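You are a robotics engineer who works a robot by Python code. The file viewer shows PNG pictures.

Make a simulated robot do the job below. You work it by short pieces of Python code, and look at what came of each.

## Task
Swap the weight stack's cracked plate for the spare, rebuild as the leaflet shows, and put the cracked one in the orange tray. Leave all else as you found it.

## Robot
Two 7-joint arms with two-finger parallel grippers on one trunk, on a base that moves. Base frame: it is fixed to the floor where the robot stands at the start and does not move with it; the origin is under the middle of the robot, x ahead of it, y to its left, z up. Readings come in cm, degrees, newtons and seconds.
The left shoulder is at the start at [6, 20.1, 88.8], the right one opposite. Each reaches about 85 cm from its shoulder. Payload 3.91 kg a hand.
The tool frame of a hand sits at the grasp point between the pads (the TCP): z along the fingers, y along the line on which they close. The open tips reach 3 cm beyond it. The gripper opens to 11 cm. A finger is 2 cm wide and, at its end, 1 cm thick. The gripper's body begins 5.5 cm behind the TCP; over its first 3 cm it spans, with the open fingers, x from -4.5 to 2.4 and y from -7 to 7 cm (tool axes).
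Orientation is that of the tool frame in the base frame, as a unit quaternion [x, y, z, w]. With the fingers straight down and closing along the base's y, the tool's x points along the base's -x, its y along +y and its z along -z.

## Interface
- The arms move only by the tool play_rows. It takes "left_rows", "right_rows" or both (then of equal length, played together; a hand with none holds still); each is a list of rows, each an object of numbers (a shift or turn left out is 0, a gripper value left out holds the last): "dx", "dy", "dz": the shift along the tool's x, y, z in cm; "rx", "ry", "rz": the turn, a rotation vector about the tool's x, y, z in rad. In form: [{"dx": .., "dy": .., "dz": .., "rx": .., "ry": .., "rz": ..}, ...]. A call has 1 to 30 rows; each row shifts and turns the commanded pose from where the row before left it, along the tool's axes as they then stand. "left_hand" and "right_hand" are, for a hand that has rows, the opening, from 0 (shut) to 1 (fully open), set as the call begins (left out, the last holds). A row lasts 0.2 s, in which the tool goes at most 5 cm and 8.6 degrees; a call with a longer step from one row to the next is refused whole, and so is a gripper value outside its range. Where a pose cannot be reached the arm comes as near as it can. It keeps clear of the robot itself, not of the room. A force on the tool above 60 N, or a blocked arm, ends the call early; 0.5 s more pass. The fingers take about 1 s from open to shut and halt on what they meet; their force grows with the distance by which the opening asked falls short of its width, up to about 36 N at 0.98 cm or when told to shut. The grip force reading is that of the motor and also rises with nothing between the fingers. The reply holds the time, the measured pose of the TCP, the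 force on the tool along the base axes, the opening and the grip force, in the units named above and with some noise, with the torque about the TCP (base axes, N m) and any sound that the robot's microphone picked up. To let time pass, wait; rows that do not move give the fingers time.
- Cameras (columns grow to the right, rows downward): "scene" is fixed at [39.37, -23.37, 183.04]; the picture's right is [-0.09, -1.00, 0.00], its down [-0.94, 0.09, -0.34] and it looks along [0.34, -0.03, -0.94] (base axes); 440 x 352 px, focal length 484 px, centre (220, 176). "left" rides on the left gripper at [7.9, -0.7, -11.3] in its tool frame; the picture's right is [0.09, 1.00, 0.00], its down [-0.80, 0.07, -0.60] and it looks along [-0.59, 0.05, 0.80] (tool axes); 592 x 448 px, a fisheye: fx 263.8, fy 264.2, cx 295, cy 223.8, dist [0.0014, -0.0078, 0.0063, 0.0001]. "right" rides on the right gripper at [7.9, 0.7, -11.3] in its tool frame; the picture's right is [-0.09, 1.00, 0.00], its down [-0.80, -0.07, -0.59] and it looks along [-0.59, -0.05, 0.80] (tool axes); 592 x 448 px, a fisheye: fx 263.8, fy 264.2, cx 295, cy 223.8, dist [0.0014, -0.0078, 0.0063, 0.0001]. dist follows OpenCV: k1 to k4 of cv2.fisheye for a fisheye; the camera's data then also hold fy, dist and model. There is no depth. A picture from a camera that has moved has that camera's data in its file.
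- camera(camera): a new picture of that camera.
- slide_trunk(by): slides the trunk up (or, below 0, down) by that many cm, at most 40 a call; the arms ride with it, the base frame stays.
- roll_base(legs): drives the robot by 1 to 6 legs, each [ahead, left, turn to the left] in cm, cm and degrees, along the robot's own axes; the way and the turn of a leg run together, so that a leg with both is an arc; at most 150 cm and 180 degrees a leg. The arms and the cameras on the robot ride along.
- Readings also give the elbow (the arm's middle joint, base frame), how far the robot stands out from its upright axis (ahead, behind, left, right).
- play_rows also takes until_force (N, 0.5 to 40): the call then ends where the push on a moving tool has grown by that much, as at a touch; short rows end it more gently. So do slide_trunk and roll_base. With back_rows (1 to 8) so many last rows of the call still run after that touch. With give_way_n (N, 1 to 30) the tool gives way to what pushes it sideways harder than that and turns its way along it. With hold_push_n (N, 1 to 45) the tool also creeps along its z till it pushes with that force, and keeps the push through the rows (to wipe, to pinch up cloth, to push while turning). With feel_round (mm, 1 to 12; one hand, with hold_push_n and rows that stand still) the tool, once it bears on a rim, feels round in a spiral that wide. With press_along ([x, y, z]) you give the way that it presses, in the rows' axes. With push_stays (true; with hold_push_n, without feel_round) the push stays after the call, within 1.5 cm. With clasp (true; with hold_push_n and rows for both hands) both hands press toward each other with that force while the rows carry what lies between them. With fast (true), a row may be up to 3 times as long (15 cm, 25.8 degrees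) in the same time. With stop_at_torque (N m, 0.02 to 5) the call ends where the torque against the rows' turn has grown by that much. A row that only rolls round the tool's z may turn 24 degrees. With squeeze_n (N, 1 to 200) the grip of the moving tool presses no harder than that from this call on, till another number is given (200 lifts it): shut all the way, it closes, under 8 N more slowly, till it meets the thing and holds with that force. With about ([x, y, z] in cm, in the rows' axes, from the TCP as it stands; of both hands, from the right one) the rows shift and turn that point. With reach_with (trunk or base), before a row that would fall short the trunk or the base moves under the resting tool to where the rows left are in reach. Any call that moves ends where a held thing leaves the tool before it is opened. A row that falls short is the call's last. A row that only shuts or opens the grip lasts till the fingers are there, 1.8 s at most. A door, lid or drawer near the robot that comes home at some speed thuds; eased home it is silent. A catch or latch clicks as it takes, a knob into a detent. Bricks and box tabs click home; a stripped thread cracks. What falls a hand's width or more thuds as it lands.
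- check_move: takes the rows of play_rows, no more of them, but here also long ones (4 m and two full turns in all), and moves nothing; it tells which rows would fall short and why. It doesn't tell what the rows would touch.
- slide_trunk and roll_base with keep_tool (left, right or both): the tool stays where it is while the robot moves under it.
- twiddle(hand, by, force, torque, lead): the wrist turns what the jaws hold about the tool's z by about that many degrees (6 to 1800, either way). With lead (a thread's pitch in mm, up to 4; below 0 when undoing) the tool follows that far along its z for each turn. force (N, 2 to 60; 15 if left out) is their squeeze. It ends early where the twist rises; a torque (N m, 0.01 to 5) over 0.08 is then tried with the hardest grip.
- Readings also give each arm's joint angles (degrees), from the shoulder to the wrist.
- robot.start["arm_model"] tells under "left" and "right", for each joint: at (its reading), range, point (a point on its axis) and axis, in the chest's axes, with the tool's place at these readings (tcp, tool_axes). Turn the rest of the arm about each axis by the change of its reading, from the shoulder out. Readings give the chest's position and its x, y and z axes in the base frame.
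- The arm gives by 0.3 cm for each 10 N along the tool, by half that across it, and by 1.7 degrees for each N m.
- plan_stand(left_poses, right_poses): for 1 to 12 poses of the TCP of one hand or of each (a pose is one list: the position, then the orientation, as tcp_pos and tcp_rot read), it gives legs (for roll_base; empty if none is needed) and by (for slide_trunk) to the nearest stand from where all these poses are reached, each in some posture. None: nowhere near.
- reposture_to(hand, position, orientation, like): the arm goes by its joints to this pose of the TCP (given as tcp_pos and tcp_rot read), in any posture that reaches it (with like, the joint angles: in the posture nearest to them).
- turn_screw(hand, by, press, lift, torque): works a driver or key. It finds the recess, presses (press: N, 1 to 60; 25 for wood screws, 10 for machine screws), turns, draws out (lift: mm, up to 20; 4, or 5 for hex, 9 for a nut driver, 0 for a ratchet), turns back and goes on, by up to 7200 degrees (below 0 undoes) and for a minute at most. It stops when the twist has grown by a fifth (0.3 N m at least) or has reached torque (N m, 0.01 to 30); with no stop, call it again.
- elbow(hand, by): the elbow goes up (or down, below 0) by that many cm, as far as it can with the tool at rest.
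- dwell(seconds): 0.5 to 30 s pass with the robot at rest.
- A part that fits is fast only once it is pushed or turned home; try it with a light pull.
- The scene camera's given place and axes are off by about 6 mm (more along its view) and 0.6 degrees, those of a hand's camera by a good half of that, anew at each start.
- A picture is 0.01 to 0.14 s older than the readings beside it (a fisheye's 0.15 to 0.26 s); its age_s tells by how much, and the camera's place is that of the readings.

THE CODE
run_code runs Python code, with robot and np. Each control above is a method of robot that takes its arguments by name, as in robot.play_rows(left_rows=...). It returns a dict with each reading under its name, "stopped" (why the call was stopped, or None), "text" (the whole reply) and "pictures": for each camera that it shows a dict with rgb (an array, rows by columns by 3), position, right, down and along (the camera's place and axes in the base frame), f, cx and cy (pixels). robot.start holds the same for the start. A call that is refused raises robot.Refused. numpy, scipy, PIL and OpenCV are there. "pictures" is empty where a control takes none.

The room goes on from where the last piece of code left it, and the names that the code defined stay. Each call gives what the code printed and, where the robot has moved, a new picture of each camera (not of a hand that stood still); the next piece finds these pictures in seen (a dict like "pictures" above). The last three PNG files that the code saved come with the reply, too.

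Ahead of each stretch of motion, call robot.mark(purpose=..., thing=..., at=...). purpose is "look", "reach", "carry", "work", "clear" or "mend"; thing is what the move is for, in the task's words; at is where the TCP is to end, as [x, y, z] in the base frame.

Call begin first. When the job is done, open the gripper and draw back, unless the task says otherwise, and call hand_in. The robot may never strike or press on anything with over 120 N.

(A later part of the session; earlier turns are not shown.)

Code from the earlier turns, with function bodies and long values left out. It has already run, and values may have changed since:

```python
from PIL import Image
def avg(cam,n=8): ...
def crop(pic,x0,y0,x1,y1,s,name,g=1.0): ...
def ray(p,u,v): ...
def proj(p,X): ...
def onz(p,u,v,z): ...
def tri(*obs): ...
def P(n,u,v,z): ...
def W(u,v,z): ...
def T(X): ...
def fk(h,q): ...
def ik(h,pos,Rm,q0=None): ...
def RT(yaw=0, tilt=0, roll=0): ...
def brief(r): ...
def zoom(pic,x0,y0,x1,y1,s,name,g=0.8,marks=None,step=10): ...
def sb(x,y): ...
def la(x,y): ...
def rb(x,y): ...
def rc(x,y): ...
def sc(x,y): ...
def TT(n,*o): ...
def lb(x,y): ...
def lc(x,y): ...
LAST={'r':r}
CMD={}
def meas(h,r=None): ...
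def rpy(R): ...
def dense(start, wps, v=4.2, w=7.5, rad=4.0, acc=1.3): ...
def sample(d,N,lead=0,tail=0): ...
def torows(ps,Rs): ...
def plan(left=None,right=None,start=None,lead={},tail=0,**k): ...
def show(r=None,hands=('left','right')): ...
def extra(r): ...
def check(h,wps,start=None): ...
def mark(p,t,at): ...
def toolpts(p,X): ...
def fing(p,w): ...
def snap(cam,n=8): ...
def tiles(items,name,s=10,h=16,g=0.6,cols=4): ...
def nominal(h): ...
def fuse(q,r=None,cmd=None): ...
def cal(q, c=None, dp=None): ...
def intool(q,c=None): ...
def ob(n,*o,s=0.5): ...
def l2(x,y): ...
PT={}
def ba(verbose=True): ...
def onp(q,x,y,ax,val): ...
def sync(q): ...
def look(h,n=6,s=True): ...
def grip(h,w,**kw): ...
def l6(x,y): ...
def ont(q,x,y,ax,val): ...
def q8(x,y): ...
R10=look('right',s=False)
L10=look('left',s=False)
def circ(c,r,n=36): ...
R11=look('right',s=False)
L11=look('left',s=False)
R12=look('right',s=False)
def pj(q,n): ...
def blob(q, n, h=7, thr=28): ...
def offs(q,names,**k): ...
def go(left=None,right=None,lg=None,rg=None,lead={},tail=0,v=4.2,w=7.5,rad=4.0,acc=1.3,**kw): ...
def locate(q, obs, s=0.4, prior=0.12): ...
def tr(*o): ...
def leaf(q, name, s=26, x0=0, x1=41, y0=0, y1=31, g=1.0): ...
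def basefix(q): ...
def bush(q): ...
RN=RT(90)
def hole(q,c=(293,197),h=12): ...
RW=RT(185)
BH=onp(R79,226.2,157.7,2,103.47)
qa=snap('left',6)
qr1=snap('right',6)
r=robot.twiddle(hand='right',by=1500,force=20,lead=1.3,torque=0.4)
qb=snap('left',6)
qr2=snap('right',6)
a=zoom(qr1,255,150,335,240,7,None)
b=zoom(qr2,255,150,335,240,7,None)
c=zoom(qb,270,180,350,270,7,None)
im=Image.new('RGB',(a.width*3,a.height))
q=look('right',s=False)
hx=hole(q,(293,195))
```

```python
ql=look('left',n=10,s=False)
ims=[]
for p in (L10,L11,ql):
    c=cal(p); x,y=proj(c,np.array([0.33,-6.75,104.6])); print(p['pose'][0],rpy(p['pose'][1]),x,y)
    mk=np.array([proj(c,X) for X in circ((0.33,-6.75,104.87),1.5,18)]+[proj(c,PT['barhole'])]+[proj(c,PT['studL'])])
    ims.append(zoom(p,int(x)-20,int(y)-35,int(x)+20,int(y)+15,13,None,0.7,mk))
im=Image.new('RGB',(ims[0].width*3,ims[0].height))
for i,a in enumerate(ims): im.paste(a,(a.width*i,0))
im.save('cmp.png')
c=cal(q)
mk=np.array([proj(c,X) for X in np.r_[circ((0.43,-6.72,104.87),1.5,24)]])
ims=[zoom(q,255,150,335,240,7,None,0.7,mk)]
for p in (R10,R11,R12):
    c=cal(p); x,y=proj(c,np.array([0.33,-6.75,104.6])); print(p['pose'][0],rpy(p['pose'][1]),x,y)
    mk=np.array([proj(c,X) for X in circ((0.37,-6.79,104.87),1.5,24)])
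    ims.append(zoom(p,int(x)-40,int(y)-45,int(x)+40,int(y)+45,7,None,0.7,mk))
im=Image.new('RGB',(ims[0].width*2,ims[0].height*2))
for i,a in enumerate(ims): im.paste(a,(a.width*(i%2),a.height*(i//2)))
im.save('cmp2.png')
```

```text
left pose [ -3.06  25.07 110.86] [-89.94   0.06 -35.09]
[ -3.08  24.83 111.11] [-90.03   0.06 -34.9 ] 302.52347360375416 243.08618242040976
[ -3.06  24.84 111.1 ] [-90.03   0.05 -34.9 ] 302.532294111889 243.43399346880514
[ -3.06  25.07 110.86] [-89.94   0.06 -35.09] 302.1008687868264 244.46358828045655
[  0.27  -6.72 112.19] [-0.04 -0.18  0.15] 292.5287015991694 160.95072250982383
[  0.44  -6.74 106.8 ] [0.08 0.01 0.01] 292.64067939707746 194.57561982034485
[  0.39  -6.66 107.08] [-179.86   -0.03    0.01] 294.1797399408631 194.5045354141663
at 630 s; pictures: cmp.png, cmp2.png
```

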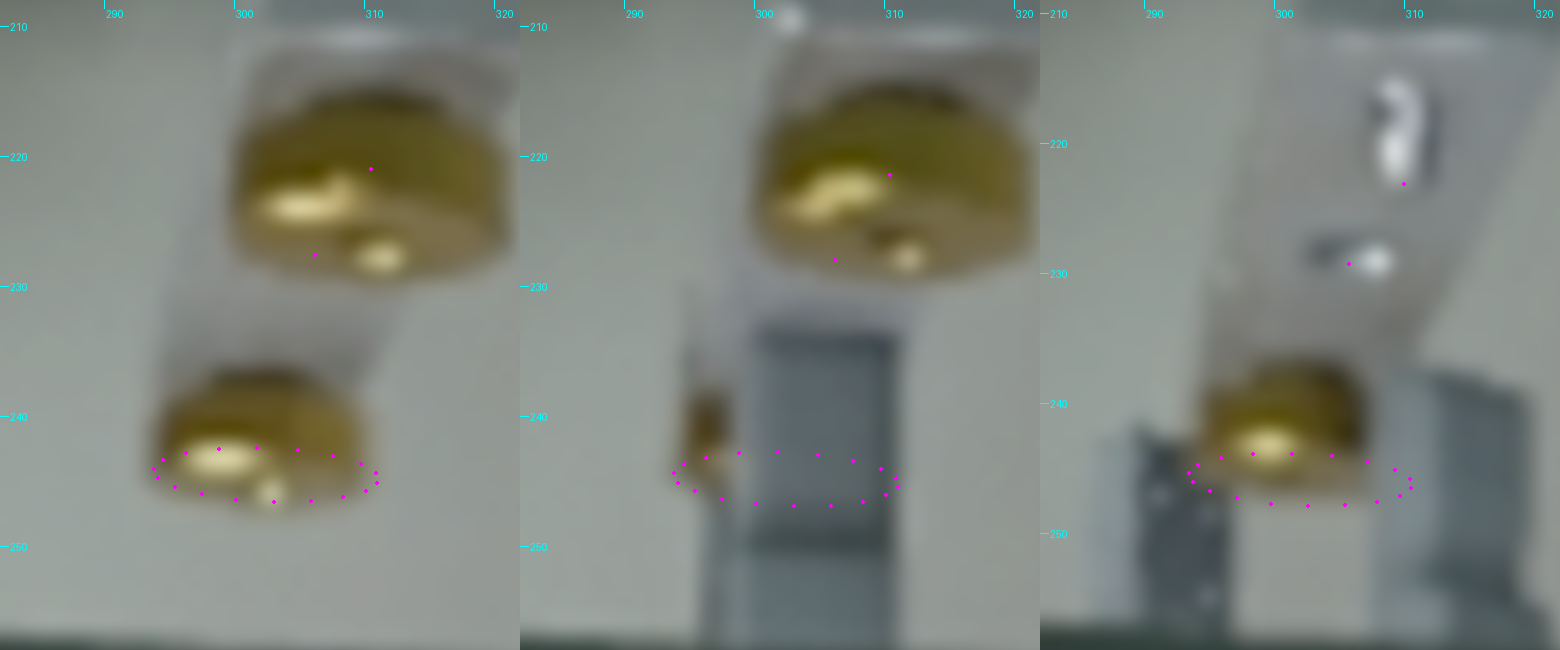

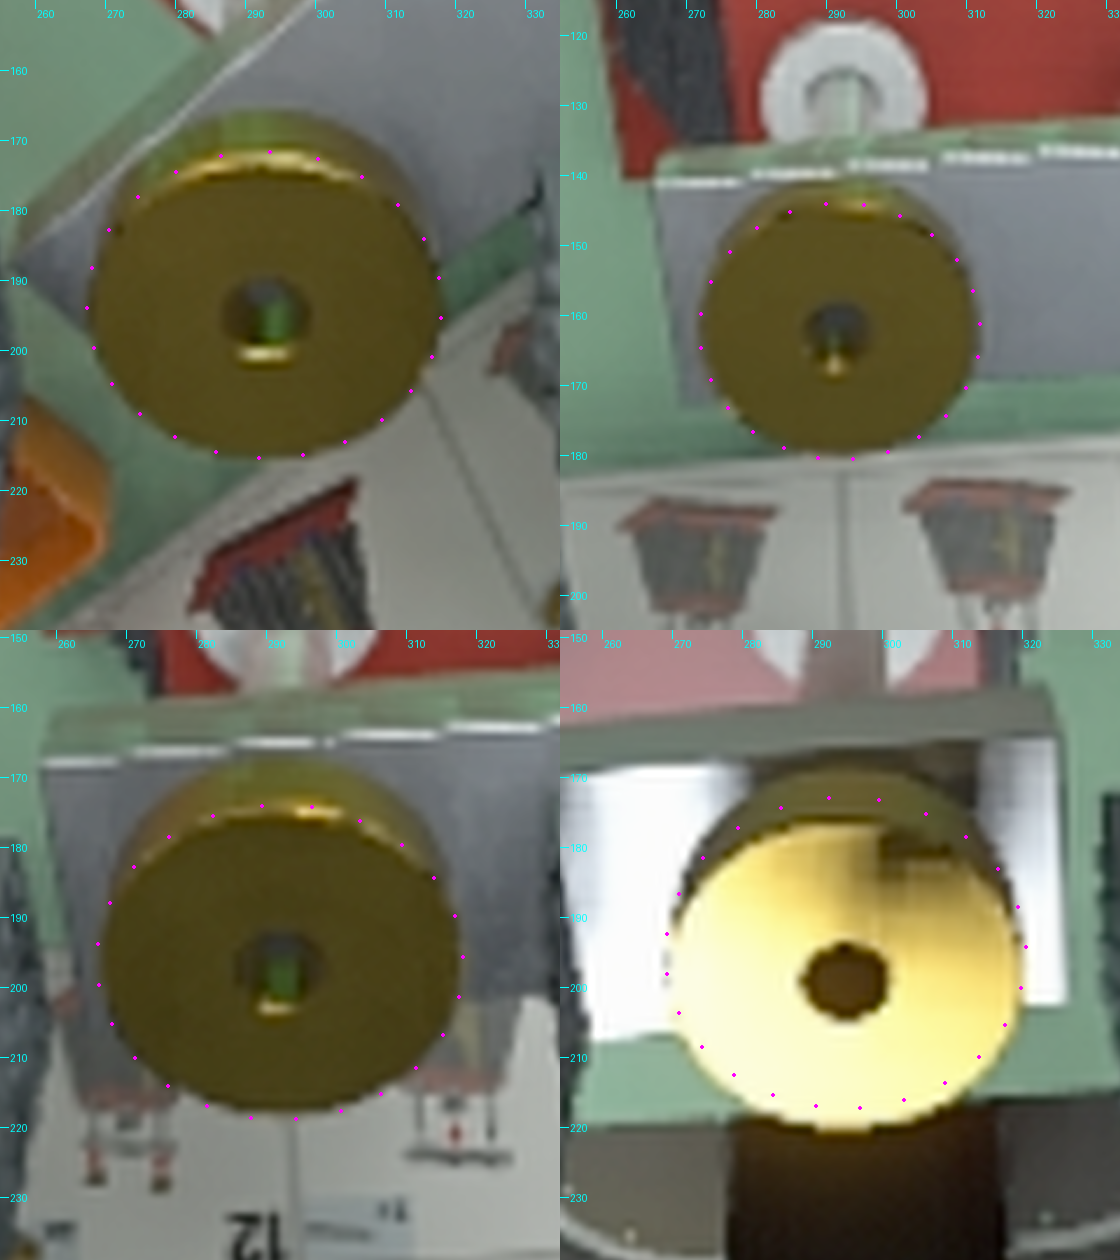

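```python
CMD['right']=cal(q)['tp']; print(CMD['right'][0],rpy(CMD['right'][1]))
p0,R0=CMD['right']
wps=[(p0+[0,0,4.5],R0,3.0,2.0),((-8.5,-19.0,109),RT(65)),((-9.68,-19.23,96),RN),((-9.68,-19.23,83.2),RN,3.5)]
print(check('right',wps))
mark('reach','second thumb nut',(-9.68,-19.23,80.2))
r=go(right=wps,rg=4.6,tail=1)
q=look('right',s=False)
px=pj(q,'peg2'); print(px)
hx=proj(cal(q),np.array([-9.68,-19.23,78.15])); print(hx)
zoom(q,230,120,360,240,7,'z.png',marks=[px,hx])
```

```text
[  0.4   -6.66 107.36] [-37.99   0.17  -0.09]
every row is in reach
None
rows 26
t 635.2 stopped: None
  right T [ -9.83 -19.24  83.39] ang [89.73  0.06 -0.25] dcmd [-0.15 -0.01  0.19] F [-0.23 -0.16  0.2 ] M [ 0.01  0.05 -0.01] w 4.54 g 0.0 q [-22.  45. -21. 123. -20.  17. -65.] el [-18. -23. 134.]
   > right joints allow a turn about the tool's z of: [320.0, -150.0]
right pose [ -9.87 -19.12  83.34] [89.75  0.09 -0.23]
[373.78  92.37]
[290.66 172.96]
at 635 s; pictures: scene, right, z.png
```

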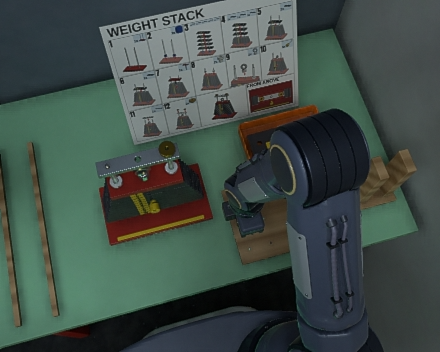

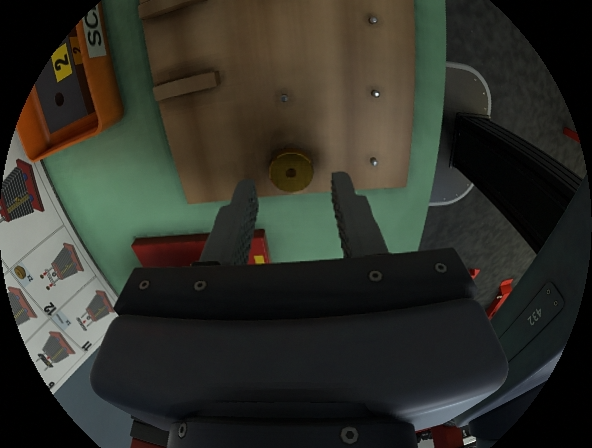

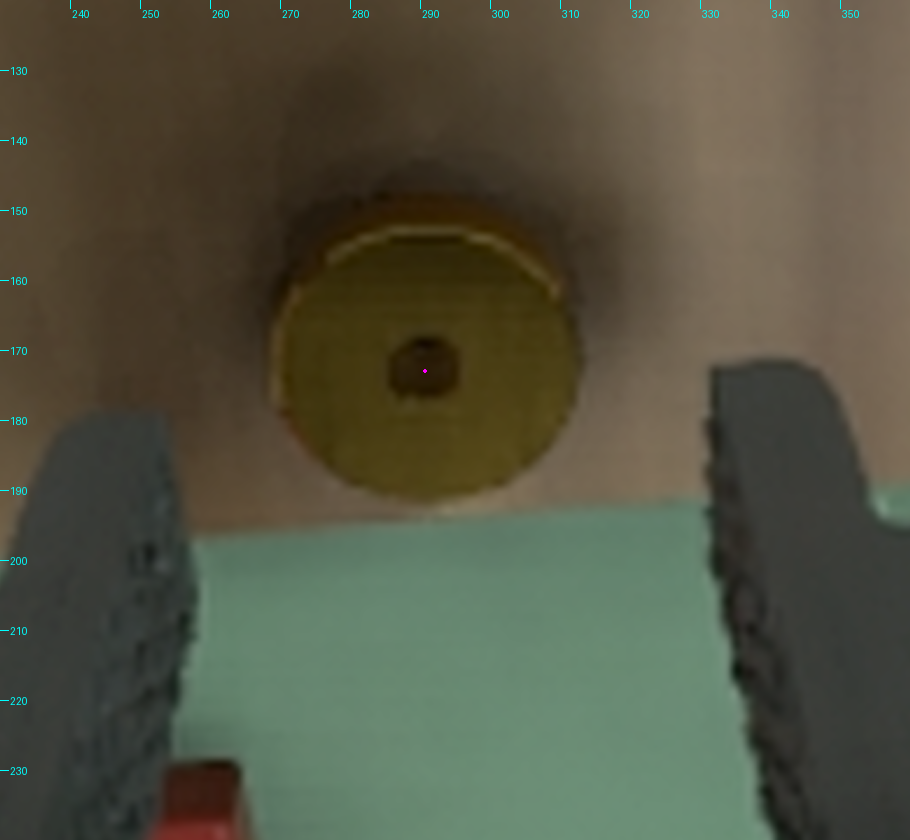

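```python
sync(q)
hx=hole(q,(290,173),10); N=onp(q,*hx,2,78.15); print(hx,N)
r=go(right=[((N[0],N[1],80.2),RN,1.6)],tail=1)
q=look('right',s=False)
hx=hole(q); print(hx, ont(q,*hx,2,2.08), ont(q,293.3,197.3,2,2.08), onp(q,*hx,2,78.15))
zoom(q,230,140,360,260,7,'z.png',marks=[hx,(293.3,197.3)])
```

```text
[288.47 170.54] [ -9.55 -19.42  78.15]
rows 5
t 636.4 stopped: None
  right T [ -9.42 -19.59  80.03] ang [89.64  0.1   0.24] dcmd [ 0.13 -0.17 -0.17] F [ 0.94 -0.46  0.5 ] M [ 0.01 -0.   -0.01] w 4.54 g 0.1 q [-18.  51. -20. 122. -20.  12. -65.] el [-16. -22. 131.]
   > right joints allow a turn about the tool's z of: [320.0, -150.0]
right pose [ -9.45 -19.58  80.05] [89.7   0.12  0.22]
[294.27 194.54] [0.19 0.08 2.08] [0.01 0.   2.08] [ -9.53 -19.87  78.15]
at 636 s; pictures: scene, right, z.png
```

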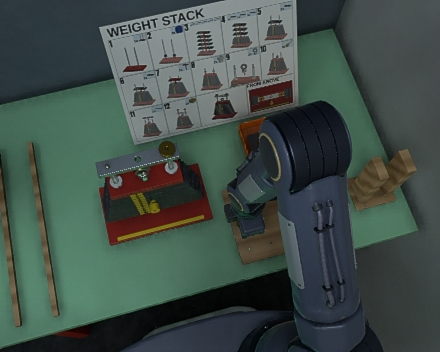

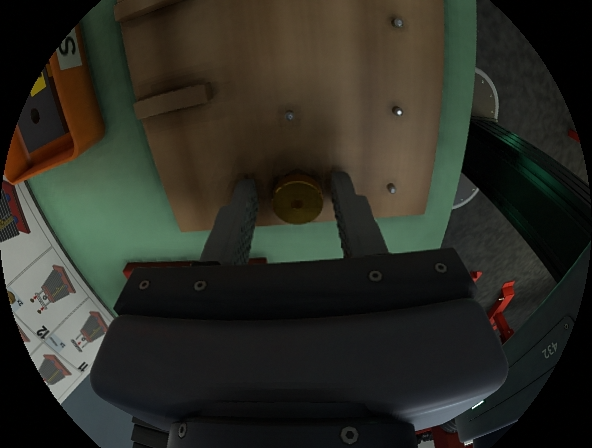

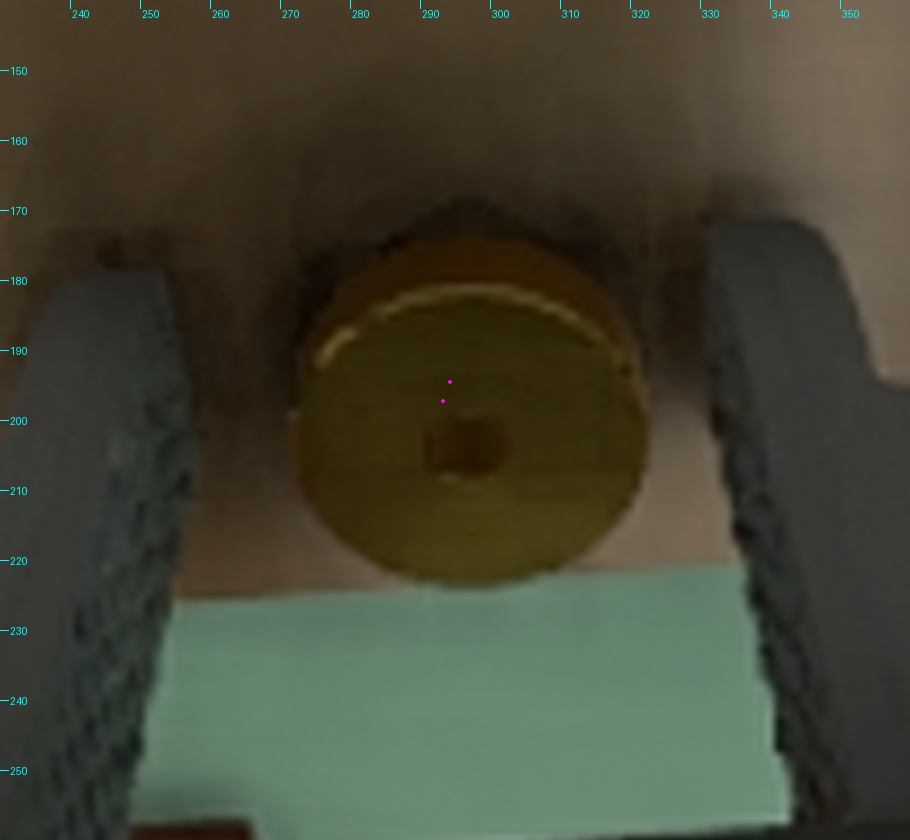

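```python
hx=np.array([296.7,203.7]); d=ont(q,*hx,2,q['pose'][0][2]-78.15); print(d, onp(q,*hx,2,78.15))
p,R=CMD['right']; dd=R@np.array([d[0],d[1],0]); print(dd)
r=go(right=[(p+dd+[0,0,0.1],R,1.0)],tail=1)
q=look('right',s=False)
zoom(q,260,160,330,230,12,'z.png',g=0.55,marks=[(293.3,197.3)])
```

```text
[-0.33  0.17  1.9 ] [ -9.61 -19.24  78.15]
[-0.17  0.33  0.  ]
rows 3
t 637.1 stopped: None
  right T [ -9.68 -19.25  80.2 ] ang [89.64  0.1   0.24] dcmd [ 0.05 -0.15 -0.1 ] F [-0.95 -0.24  0.2 ] M [ 0.02 -0.02 -0.02] w 4.54 g 0.1 q [-19.  51. -20. 122. -20.  12. -64.] el [-16. -22. 131.]
   > right joints allow a turn about the tool's z of: [320.0, -150.0]
right pose [ -9.62 -19.2   80.18] [89.65  0.18  0.19]
at 637 s; pictures: scene, right, z.png
```

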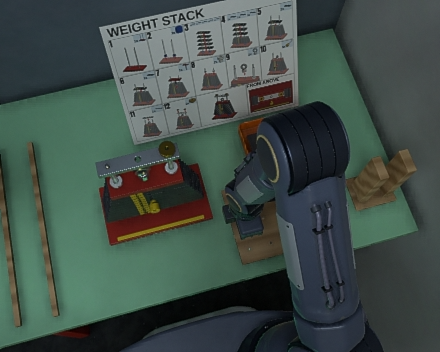

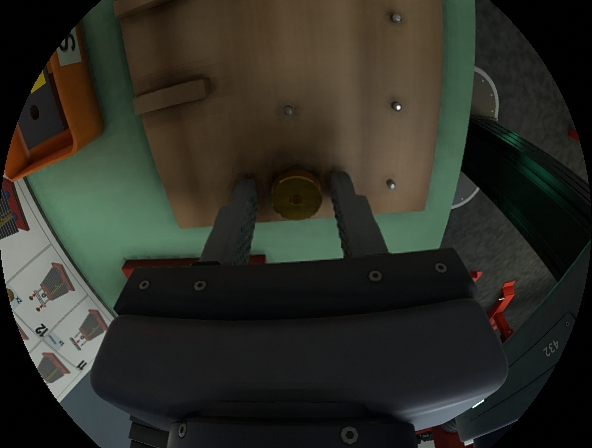

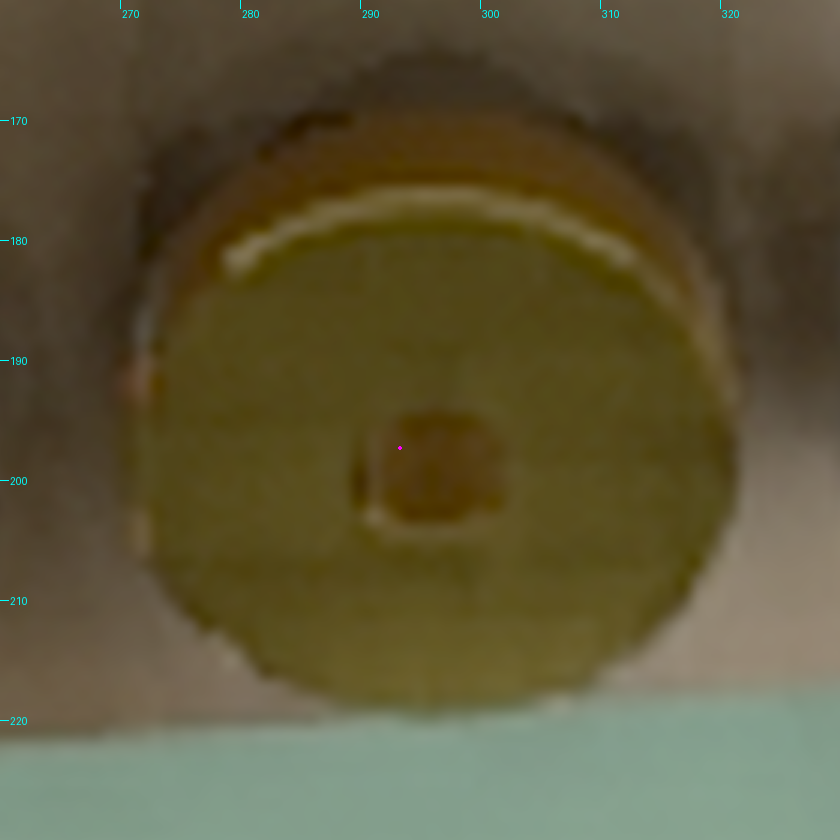

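```python
d=ont(q,296.0,198.8,2,2.05); print(d)
p,R=CMD['right']; dd=R@np.array([d[0],d[1],0])
r=go(right=[(p+dd,R,1.0)],rg=0,tail=4)
q=look('right',s=False)
zoom(q,260,160,330,230,12,'z.png',g=0.55,marks=[(293.3,197.3)])
```

```text
[-0.09  0.15  2.05]
rows 5
t 638.9 stopped: None
  right T [ -9.77 -19.13  79.94] ang [89.89  0.16 -0.01] dcmd [ 0.1  -0.13 -0.36] F [ 0.29 -2.48  2.9 ] M [ 0.01 -0.   -0.04] w 2.88 g 35.7 q [-20.  51. -21. 122. -20.  12. -64.] el [-16. -22. 131.]
   > right joints allow a turn about the tool's z of: [320.0, -150.0]
right pose [ -9.78 -19.08  80.06] [89.91  0.11  0.02]
at 639 s; pictures: scene, right, z.png
```

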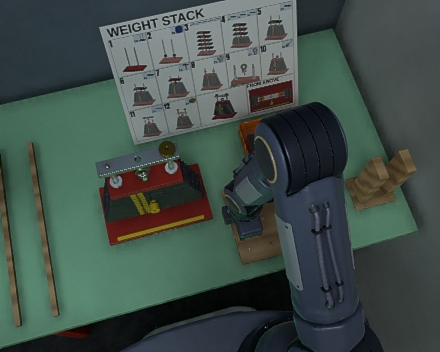

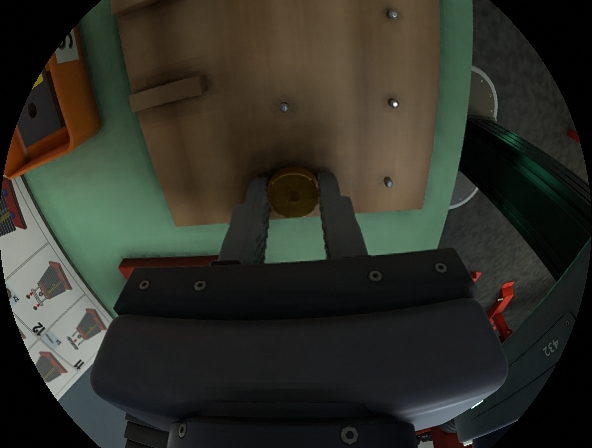

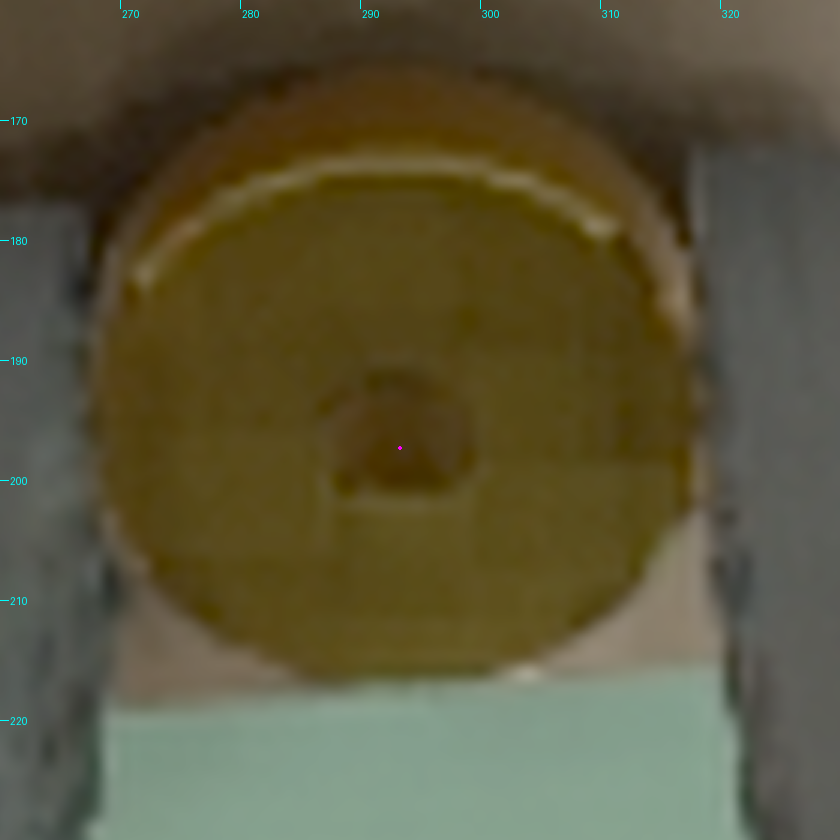

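```python
p,R=CMD['right']
wps=[(p+[0,0,5],R,2.5,2.0),((-9.5,-19.0,109),RT(125)),((0.29,4.17,113),RW),((0.29,4.17,108.5),RW,2.0)]
print(check('right',wps))
mark('carry','second thumb nut',(0.29,4.17,107.5))
r=go(right=wps,tail=1)
q=look('right',s=False); ql=look('left',s=False)
c=cal(q)
zoom(q,200,120,400,260,6,'z.png',g=0.7,marks=[proj(c,BH),proj(c,np.array([0.43,-6.72,104.87])),proj(c,PT['studL'])])
zoom(ql,280,195,340,260,12,'z2.png',g=0.7)
```

```text
every row is in reach
None
rows 21
t 643.4 stopped: None
  right T [  0.19   3.85 108.41] ang [-175.12   -0.11    0.12] dcmd [-0.1  -0.32 -0.09] F [-0.31 -0.66  0.2 ] M [0.02 0.03 0.01] w 2.88 g 35.5 q [ -34.   45.    7.   71.  -20.   78. -138.] el [-21. -19. 135.]
   > right joints allow a turn about the tool's z of: [350.0, -40.0]
right pose [  0.21   3.89 108.38] [-175.03   -0.1     0.2 ]
left pose [ -3.07  25.08 110.87] [-89.94   0.06 -35.08]
at 643 s; pictures: scene, right, z.png, z2.png
```

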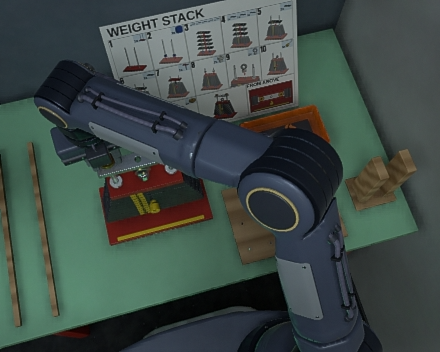

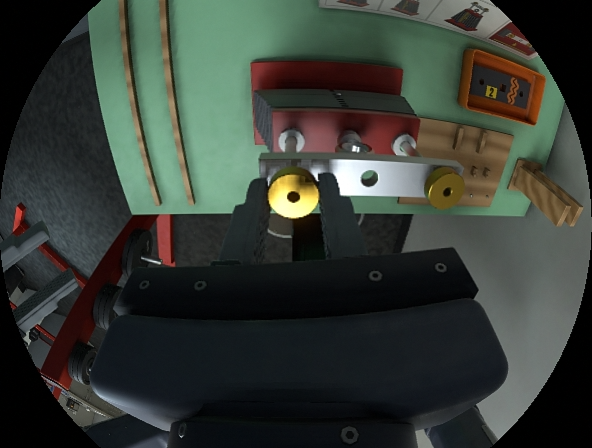

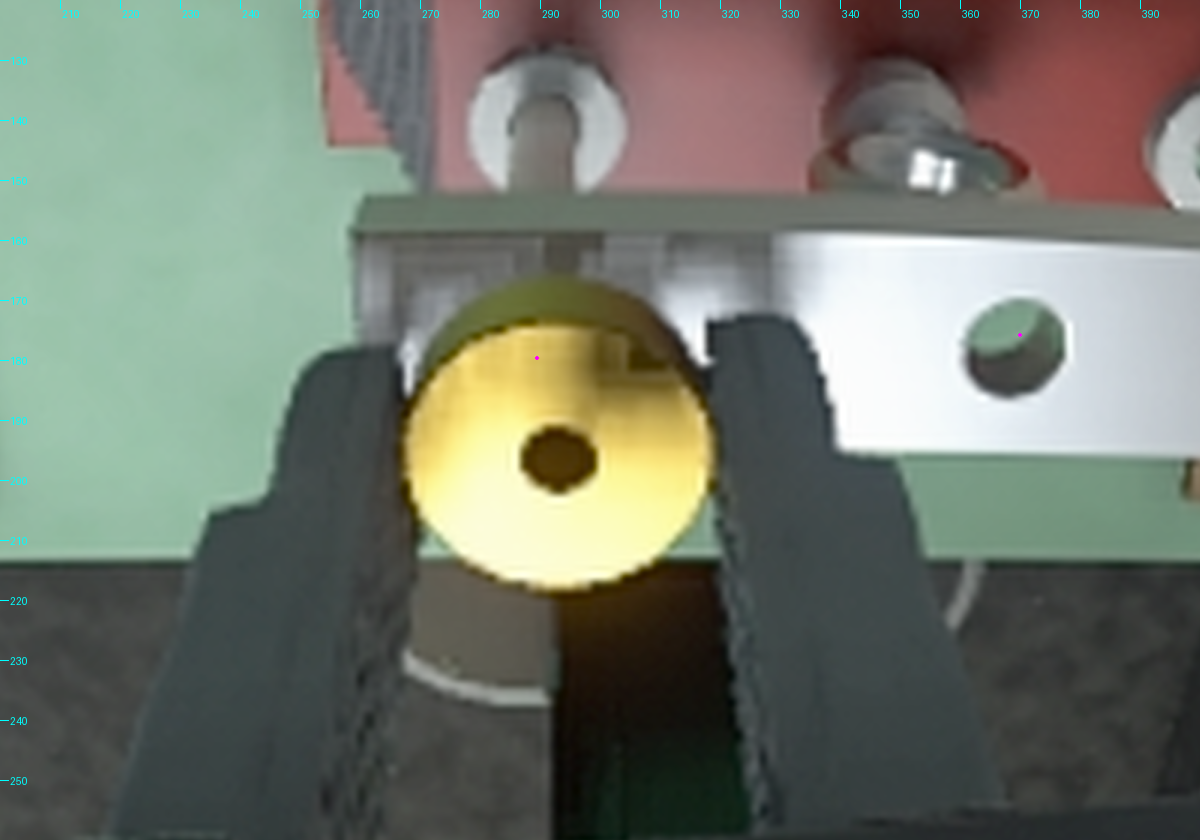

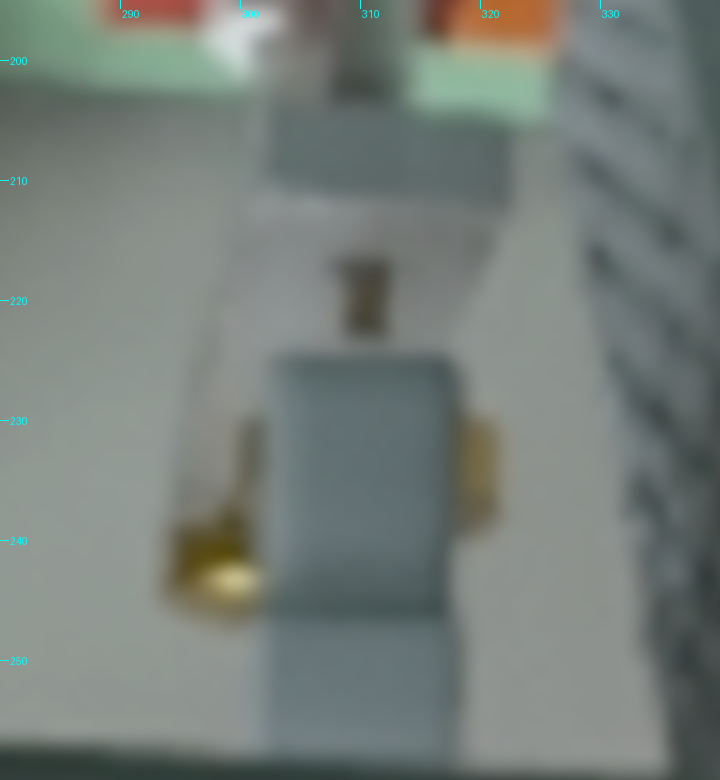

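```python
tiles([(q,369,178),(q,448,191),(q,293,196),(q,291,141)],'t.png',s=12,h=16)
c=cal(q)
print('bar hole',onp(q,369.2,177.7,2,103.47))
hx=hole(q,(447,191),8); print(hx,'nutR',onp(q,*hx,2,104.87))
hn=hole(q); print(hn,ont(q,*hn,2,1.95),ont(q,*hn,2,2.08))
print(proj(c,np.array([0.3,4.2,96.0])),proj(c,np.array([0.3,4.2,102.5])))
```

```text
bar hole [  0.14  -1.3  103.47]
[446.7  191.61] nutR [  0.06  -6.87 104.87]
[295.48 192.6 ] [0.38 0.16 1.95] [0.31 0.16 2.08]
[290.75 139.23] [289.26 168.43]
at 643 s; pictures: t.png
```

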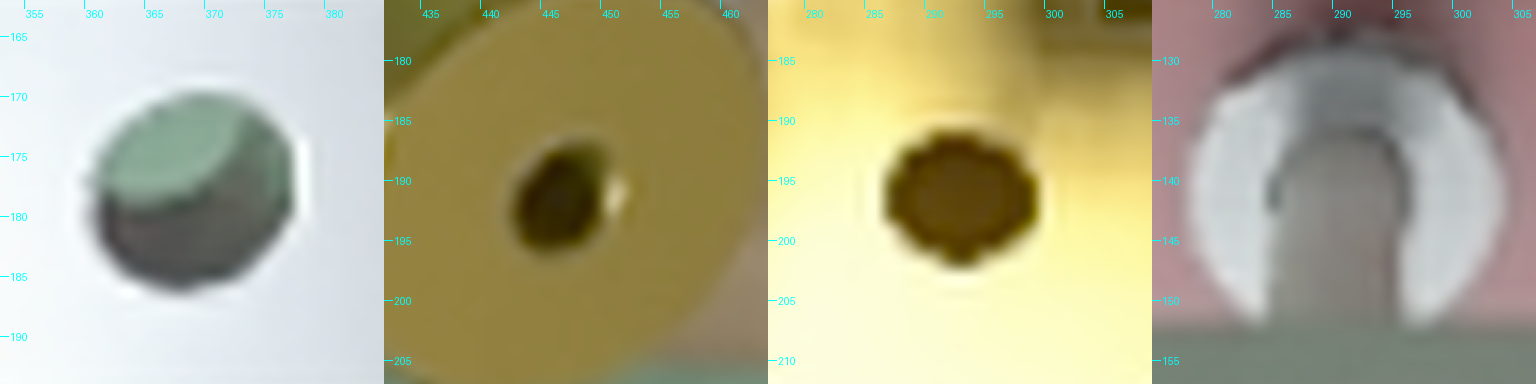

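```python
cl=cal(ql)
for z in (103.45,103.9,104.3,105.0,105.9,106.4): print(z,proj(cl,np.array([0.3,4.2,z])),proj(cl,np.array([0.3,3.9,z])),proj(cl,np.array([0.4,4.2,z])))
a=ql['rgb'].astype(float)
np.set_printoptions(linewidth=220)
print(np.arange(297,325))
for y in (218,220,222): print(y,a[y,297:325,2].round().astype(int))
for y in (231,234,237): print(y,a[y,297:325,2].round().astype(int))
q2=dict(q)
locate(q2,[(BH,(368.9,178.0)),(np.array([0.33,-6.79,104.87]),(447.0,191.5))])
q2=dict(q)
locate(q2,[(BH,(368.9,178.0)),(np.array([0.33,-6.79,104.87]),(447.0,191.5)),(np.array([0.3,4.2,96.3]),(291.0,141.2))])
print(onp(cal(q),291,141.2,0,0.3))
```

```text
103.45 [310.36 217.53] [310.08 218.24] [311.09 217.58]
103.9 [310.26 220.66] [309.98 221.36] [310.99 220.71]
104.3 [310.17 223.46] [309.89 224.14] [310.9  223.51]
105.0 [310.01 228.42] [309.72 229.06] [310.74 228.47]
105.9 [309.79 234.88] [309.5  235.47] [310.53 234.93]
106.4 [309.66 238.5 ] [309.38 239.07] [310.41 238.55]
[297 298 299 300 301 302 303 304 305 306 307 308 309 310 311 312 313 314 315 316 317 318 319 320 321 322 323 324]
218 [111 108 105 106 108 110 112 111 110 107  97  78  52  39  34  43  71  82  85  88  89  88  88  96 108 112 111 110]
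220 [106 104 106 109 112 114 115 115 113 111 106  92  59  36  32  49  80  89  92  93  94  95 101 109 112 112 111 112]
222 [105 105 113 113 114 117 118 118 116 114 108  93  58  36  36  54  85  95  97  97  98 104 109 113 111 112 112 112]
231 [101 100  95  75  63  76  96  96  89  84  81  81  81  81  80  80  79  78  76  70  59  45  44  50  68  95 108 112]
234 [ 94  96  89  65  57  75  96  96  89  84  82  81  81  80  80  80  79  77  74  70  58  45  41  43  59  90 107 110]
237 [ 80  70  55  54  67  86 100  98  91  87  85  84  83  83  82  81  80  79  77  71  59  49  44  43  57  90 107 110]
located [  0.28   3.78 108.14] [-175.01   -0.1     0.21] res [ 0.3  0.3 -0.2 -0.7]
located [  0.33   3.87 108.28] [-175.     -0.12    0.24] res [ 1.   0.  -0.2 -1.  -0.4  0.6]
[ 0.3   4.17 96.57]
at 643 s; pictures: none, as the robot has not moved
```

```python
p,R=CMD['right']
r=go(right=[(p+[-0.08,0.30,-0.3],R,1.0)],tail=1)
q=look('right',s=False); ql=look('left',s=False)
a=ql['rgb'].astype(float)
print(np.arange(297,325))
for y in (217,218,219,220,221): print(y,a[y,297:325,2].round().astype(int))
for y in (228,231,234): print(y,a[y,297:325,2].round().astype(int))
tiles([(q,372,180),(q,450,193),(q,293,196),(q,293,142)],'t.png',s=12,h=16)
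zoom(ql,280,195,340,260,12,'z2.png',g=0.7)
```

```text
rows 3
t 644.4 stopped: None
  right T [  0.33   4.25 108.08] ang [-175.12    0.      0.11] dcmd [ 0.12 -0.22 -0.12] F [ 0.61  0.61 -0.2 ] M [-0.   -0.01 -0.01] w 2.88 g 35.0 q [ -35.   45.    7.   71.  -21.   78. -138.] el [-21. -18. 135.]
   > right joints allow a turn about the tool's z of: [350.0, -40.0]
right pose [  0.29   4.31 108.09] [-175.06    0.      0.2 ]
left pose [ -3.06  25.07 110.86] [-89.94   0.06 -35.09]
[297 298 299 300 301 302 303 304 305 306 307 308 309 310 311 312 313 314 315 316 317 318 319 320 321 322 323 324]
217 [114 112 108 108 109 111 111 110 108 105  94  75  59  49  45  51  72  83  87  90  91  90  87  93 106 115 115 112]
218 [114 111 108 111 113 113 113 111 109 106  97  78  53  38  30  40  73  86  89  91  93  92  92 100 112 115 115 114]
219 [112 110 108 113 114 114 114 113 109 107 102  88  62  42  32  45  79  90  91  92  93  96  99 107 114 115 115 115]
220 [111 108 111 115 115 114 113 110 105 101  97  89  69  50  41  54  83  91  92  92  95  98 106 113 115 115 114 115]
221 [110 110 119 121 117 112 106  97  85  80  77  73  61  50  47  59  78  83  83  85  88  97 108 114 115 115 114 114]
228 [110 111 105  82  67  80 100  97  89  85  82  82  82  81  80  80  79  78  76  72  62  49  42  44  61  91 108 113]
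231 [104 103  95  70  60  77  99  98  90  84  82  81  82  81  81  80  79  78  76  71  61  48  39  37  52  84 105 113]
234 [ 95  94  88  72  66  82 101 100  92  87  85  85  84  83  82  82  80  81  77  71  61  57  58  56  58  87 106 112]
at 644 s; pictures: scene, right, t.png, z2.png
```

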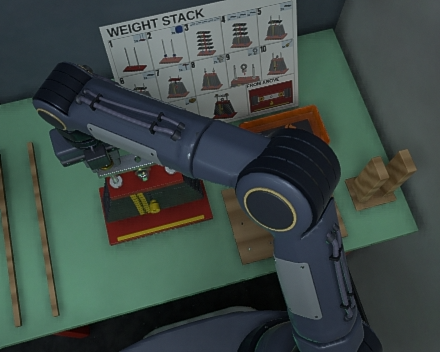

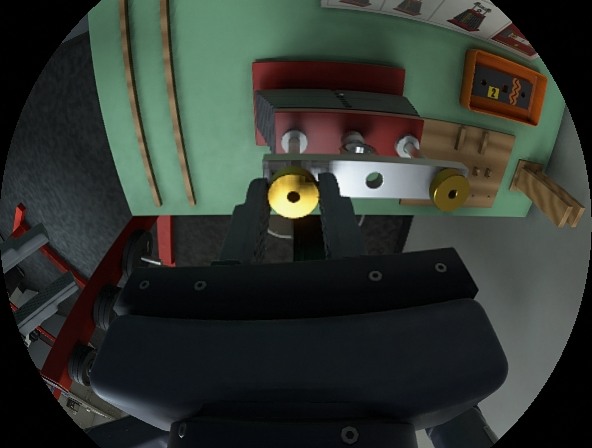

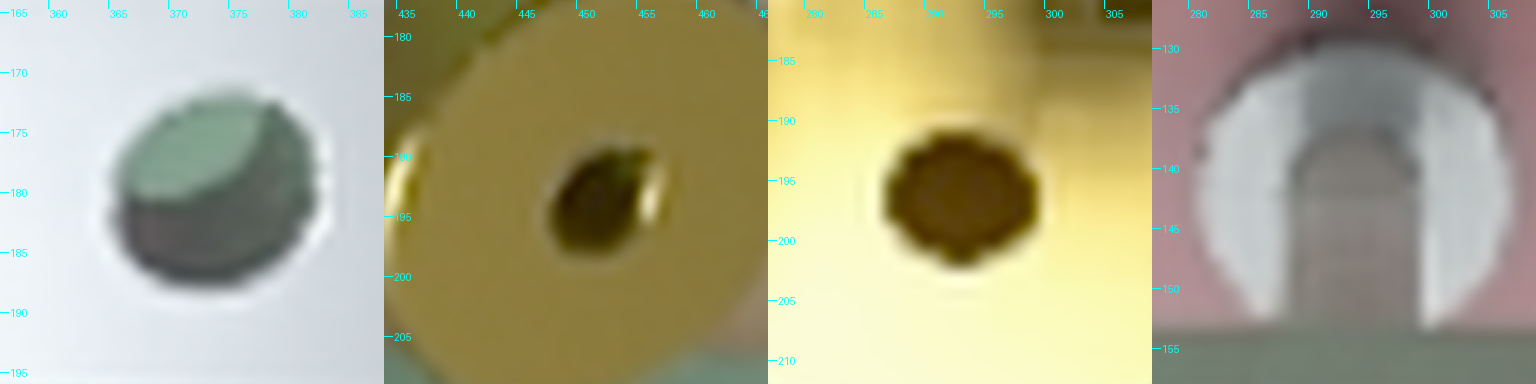

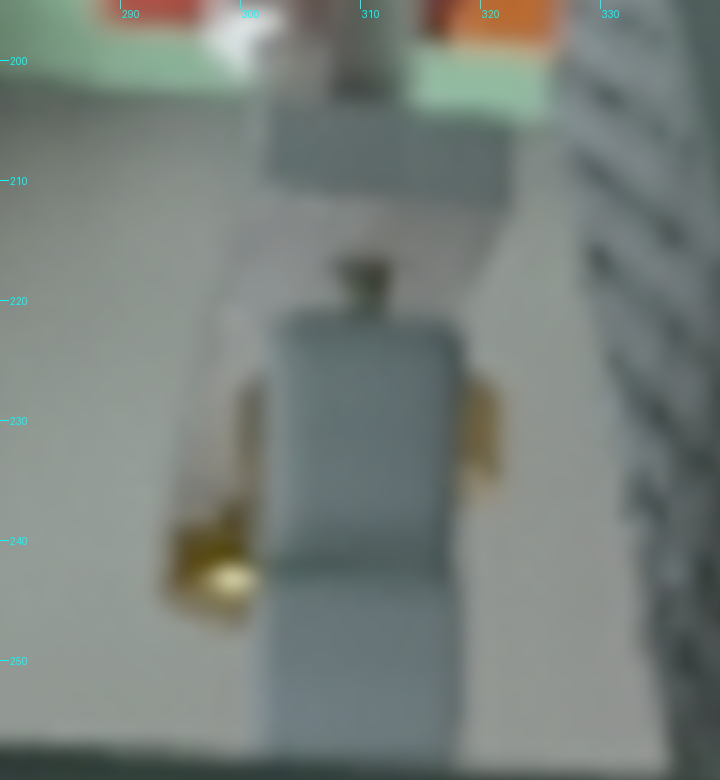

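```python
q2=dict(q)
pp=locate(q2,[(BH,(373.8,180.0)),(np.array([0.33,-6.79,104.87]),(452.0,193.7)),(np.array([0.3,4.2,96.45]),(293.8,142.2))])
p,R=CMD['right']
dv=np.clip(4.2-pp[1],-0.15,0.15); print(dv)
r=go(right=[(p+[-0.06,dv,-0.2],R,0.4,0.1),(p+[-0.06,dv,-1.2],R,0.25)],until_force=3)
r=robot.dwell(seconds=0.5); LAST['r']=r; show(r,['right'])
q=look('right',s=False); ql=look('left',s=False)
tiles([(q,375,182),(q,453,196),(q,293,196),(q,293,143)],'t.png',s=12,h=16)
zoom(ql,280,195,340,260,12,'z2.png',g=0.7)
```

```text
located [  0.32   4.15 107.99] [-175.02   -0.02    0.22] res [ 1.   0.  -0.2 -1.1 -0.2  1.2]
0.05277638935706275
rows 5
t 645.5 stopped: stopped in row 3 (right hand): the force on the tool changed by as much as was asked; the commanded pose now lies on the row's line, as far along as the tool got
  right T [  0.18   4.29 107.75] ang [-175.12   -0.11    0.12] dcmd [ 0.03 -0.23 -0.  ] F [1.02 0.64 0.3 ] M [-0.01 -0.01  0.01] w 2.88 g 35.9 q [ -34.   45.    7.   71.  -21.   78. -138.] el [-21. -18. 135.]
   > right joints allow a turn about the tool's z of: [350.0, -40.0]
   > stopped in row 3 (right hand): the force on the tool changed by as much as was asked; the commanded pose now lies on the row's line, as far along as the tool got
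t 646.0 stopped: None
  right T [  0.14   4.32 107.75] ang [-175.12    0.      0.11] dcmd [-0.01 -0.21 -0.  ] F [ 0.82 -0.54  0.1 ] M [-0.02  0.03  0.01] w 2.88 g 36.0 q [ -35.   45.    7.   71.  -21.   78. -138.] el [-21. -18. 135.]
right pose [  0.17   4.38 107.78] [-175.03    0.03    0.2 ]
left pose [ -3.06  25.07 110.86] [-89.94   0.06 -35.09]
at 646 s; pictures: scene, t.png, z2.png
```

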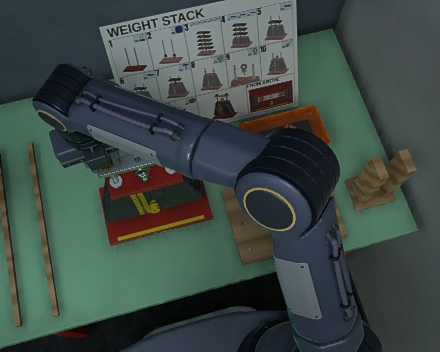

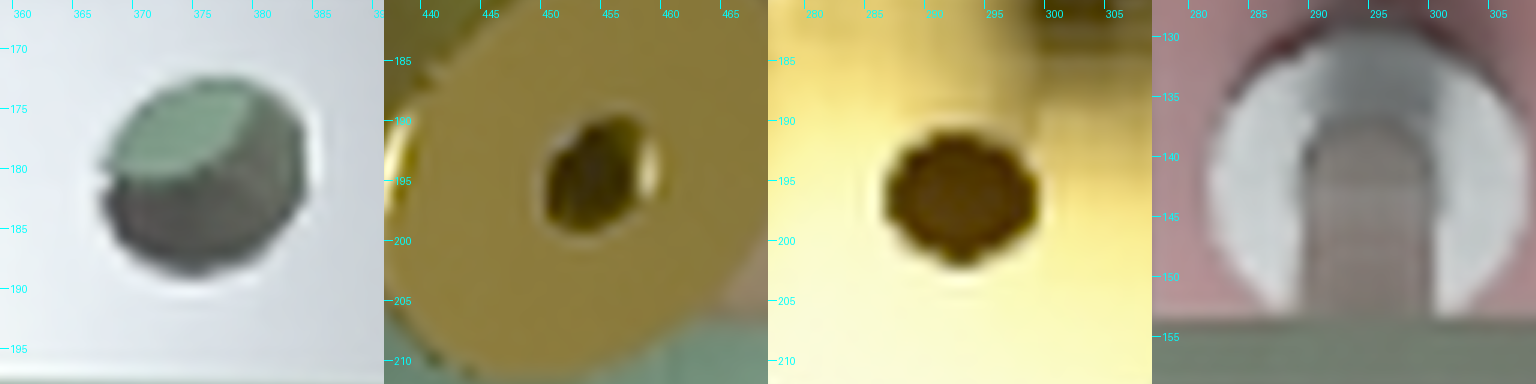

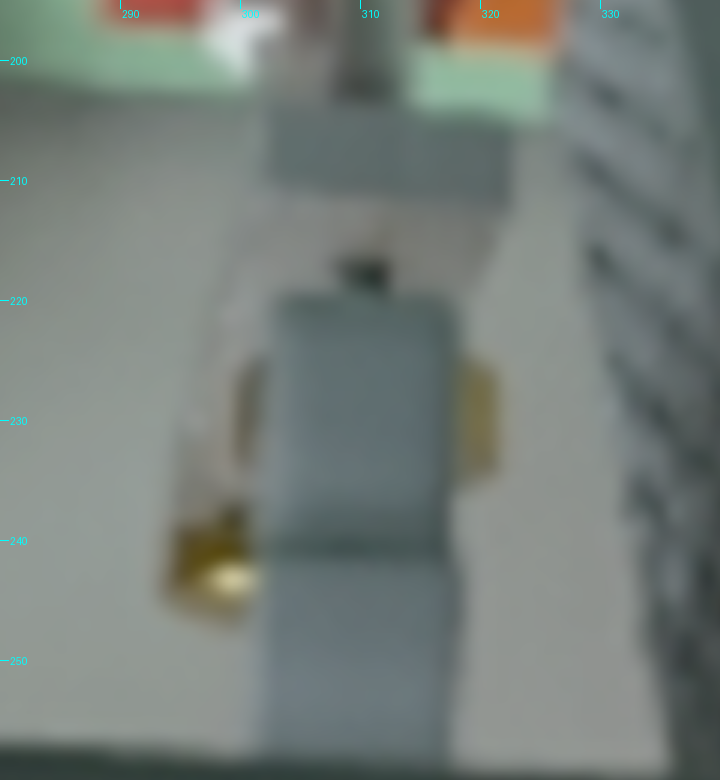

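```python
q2=dict(q)
pp=locate(q2,[(BH,(376.0,180.8)),(np.array([0.33,-6.79,104.87]),(454.7,194.7)),(np.array([0.3,4.2,96.45]),(295.0,142.5))])
a=ql['rgb'].astype(float)
print(np.arange(297,325))
for y in (217,218,226,229,232): print(y,a[y,297:325,2].round().astype(int))
print(CMD['right'][0])
```

```text
located [  0.25   4.24 107.76] [-174.99    0.01    0.24] res [ 1.1  0.  -0.1 -1.1 -0.4  1.1]
[297 298 299 300 301 302 303 304 305 306 307 308 309 310 311 312 313 314 315 316 317 318 319 320 321 322 323 324]
217 [112 109 105 106 108 107 104 103 102  99  90  70  53  43  38  46  70  80  84  87  87  87  85  89 103 112 112 111]
218 [112 108 104 109 110 108 105 102 100  98  91  73  48  34  25  37  70  82  85  85  87  88  89  97 110 114 113 112]
226 [107 108 103  84  67  74  91  91  85  81  80  79  79  79  79  79  78  77  75  69  61  54  53  59  77 101 112 113]
229 [107 104  94  62  58  78  95  93  87  82  81  80  80  79  79  79  79  78  74  69  59  53  47  43  58  91 108 112]
232 [ 96  96  87  63  71  91 101  97  91  87  84  83  82  82  81  81  80  79  75  69  60  56  51  47  60  91 108 112]
[  0.15   4.52 107.75]
at 646 s; pictures: none, as the robot has not moved
```

```python
mark('work','second thumb nut',(0.25,4.2,107.4))
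r=robot.play_rows(right_rows=[{}]*5,hold_push_n=4); LAST['r']=r; show(r,['right']); extra(r)
q=look('right',s=False); ql=look('left',s=False)
tiles([(q,377,182),(q,456,196),(q,293,196),(q,295,143)],'t.png',s=12,h=16)
zoom(ql,280,195,340,260,12,'z2.png',g=0.7)
```

```text
t 647.2 stopped: None
  right T [  0.24   4.16 107.29] ang [-175.12   -0.11    0.12] dcmd [ 0.09 -0.36 -0.46] F [-2.22 -1.15  3.4 ] M [-0.03  0.05 -0.03] w 2.88 g 36.4 q [ -34.   46.    7.   72.  -21.   77. -138.] el [-21. -18. 135.]
   > right joints allow a turn about the tool's z of: [350.0, -40.0]
right pose [  0.19   4.22 107.33] [-175.03   -0.04    0.17]
left pose [ -3.09  25.07 110.87] [-89.94   0.07 -35.09]
at 647 s; pictures: scene, right, t.png, z2.png
```

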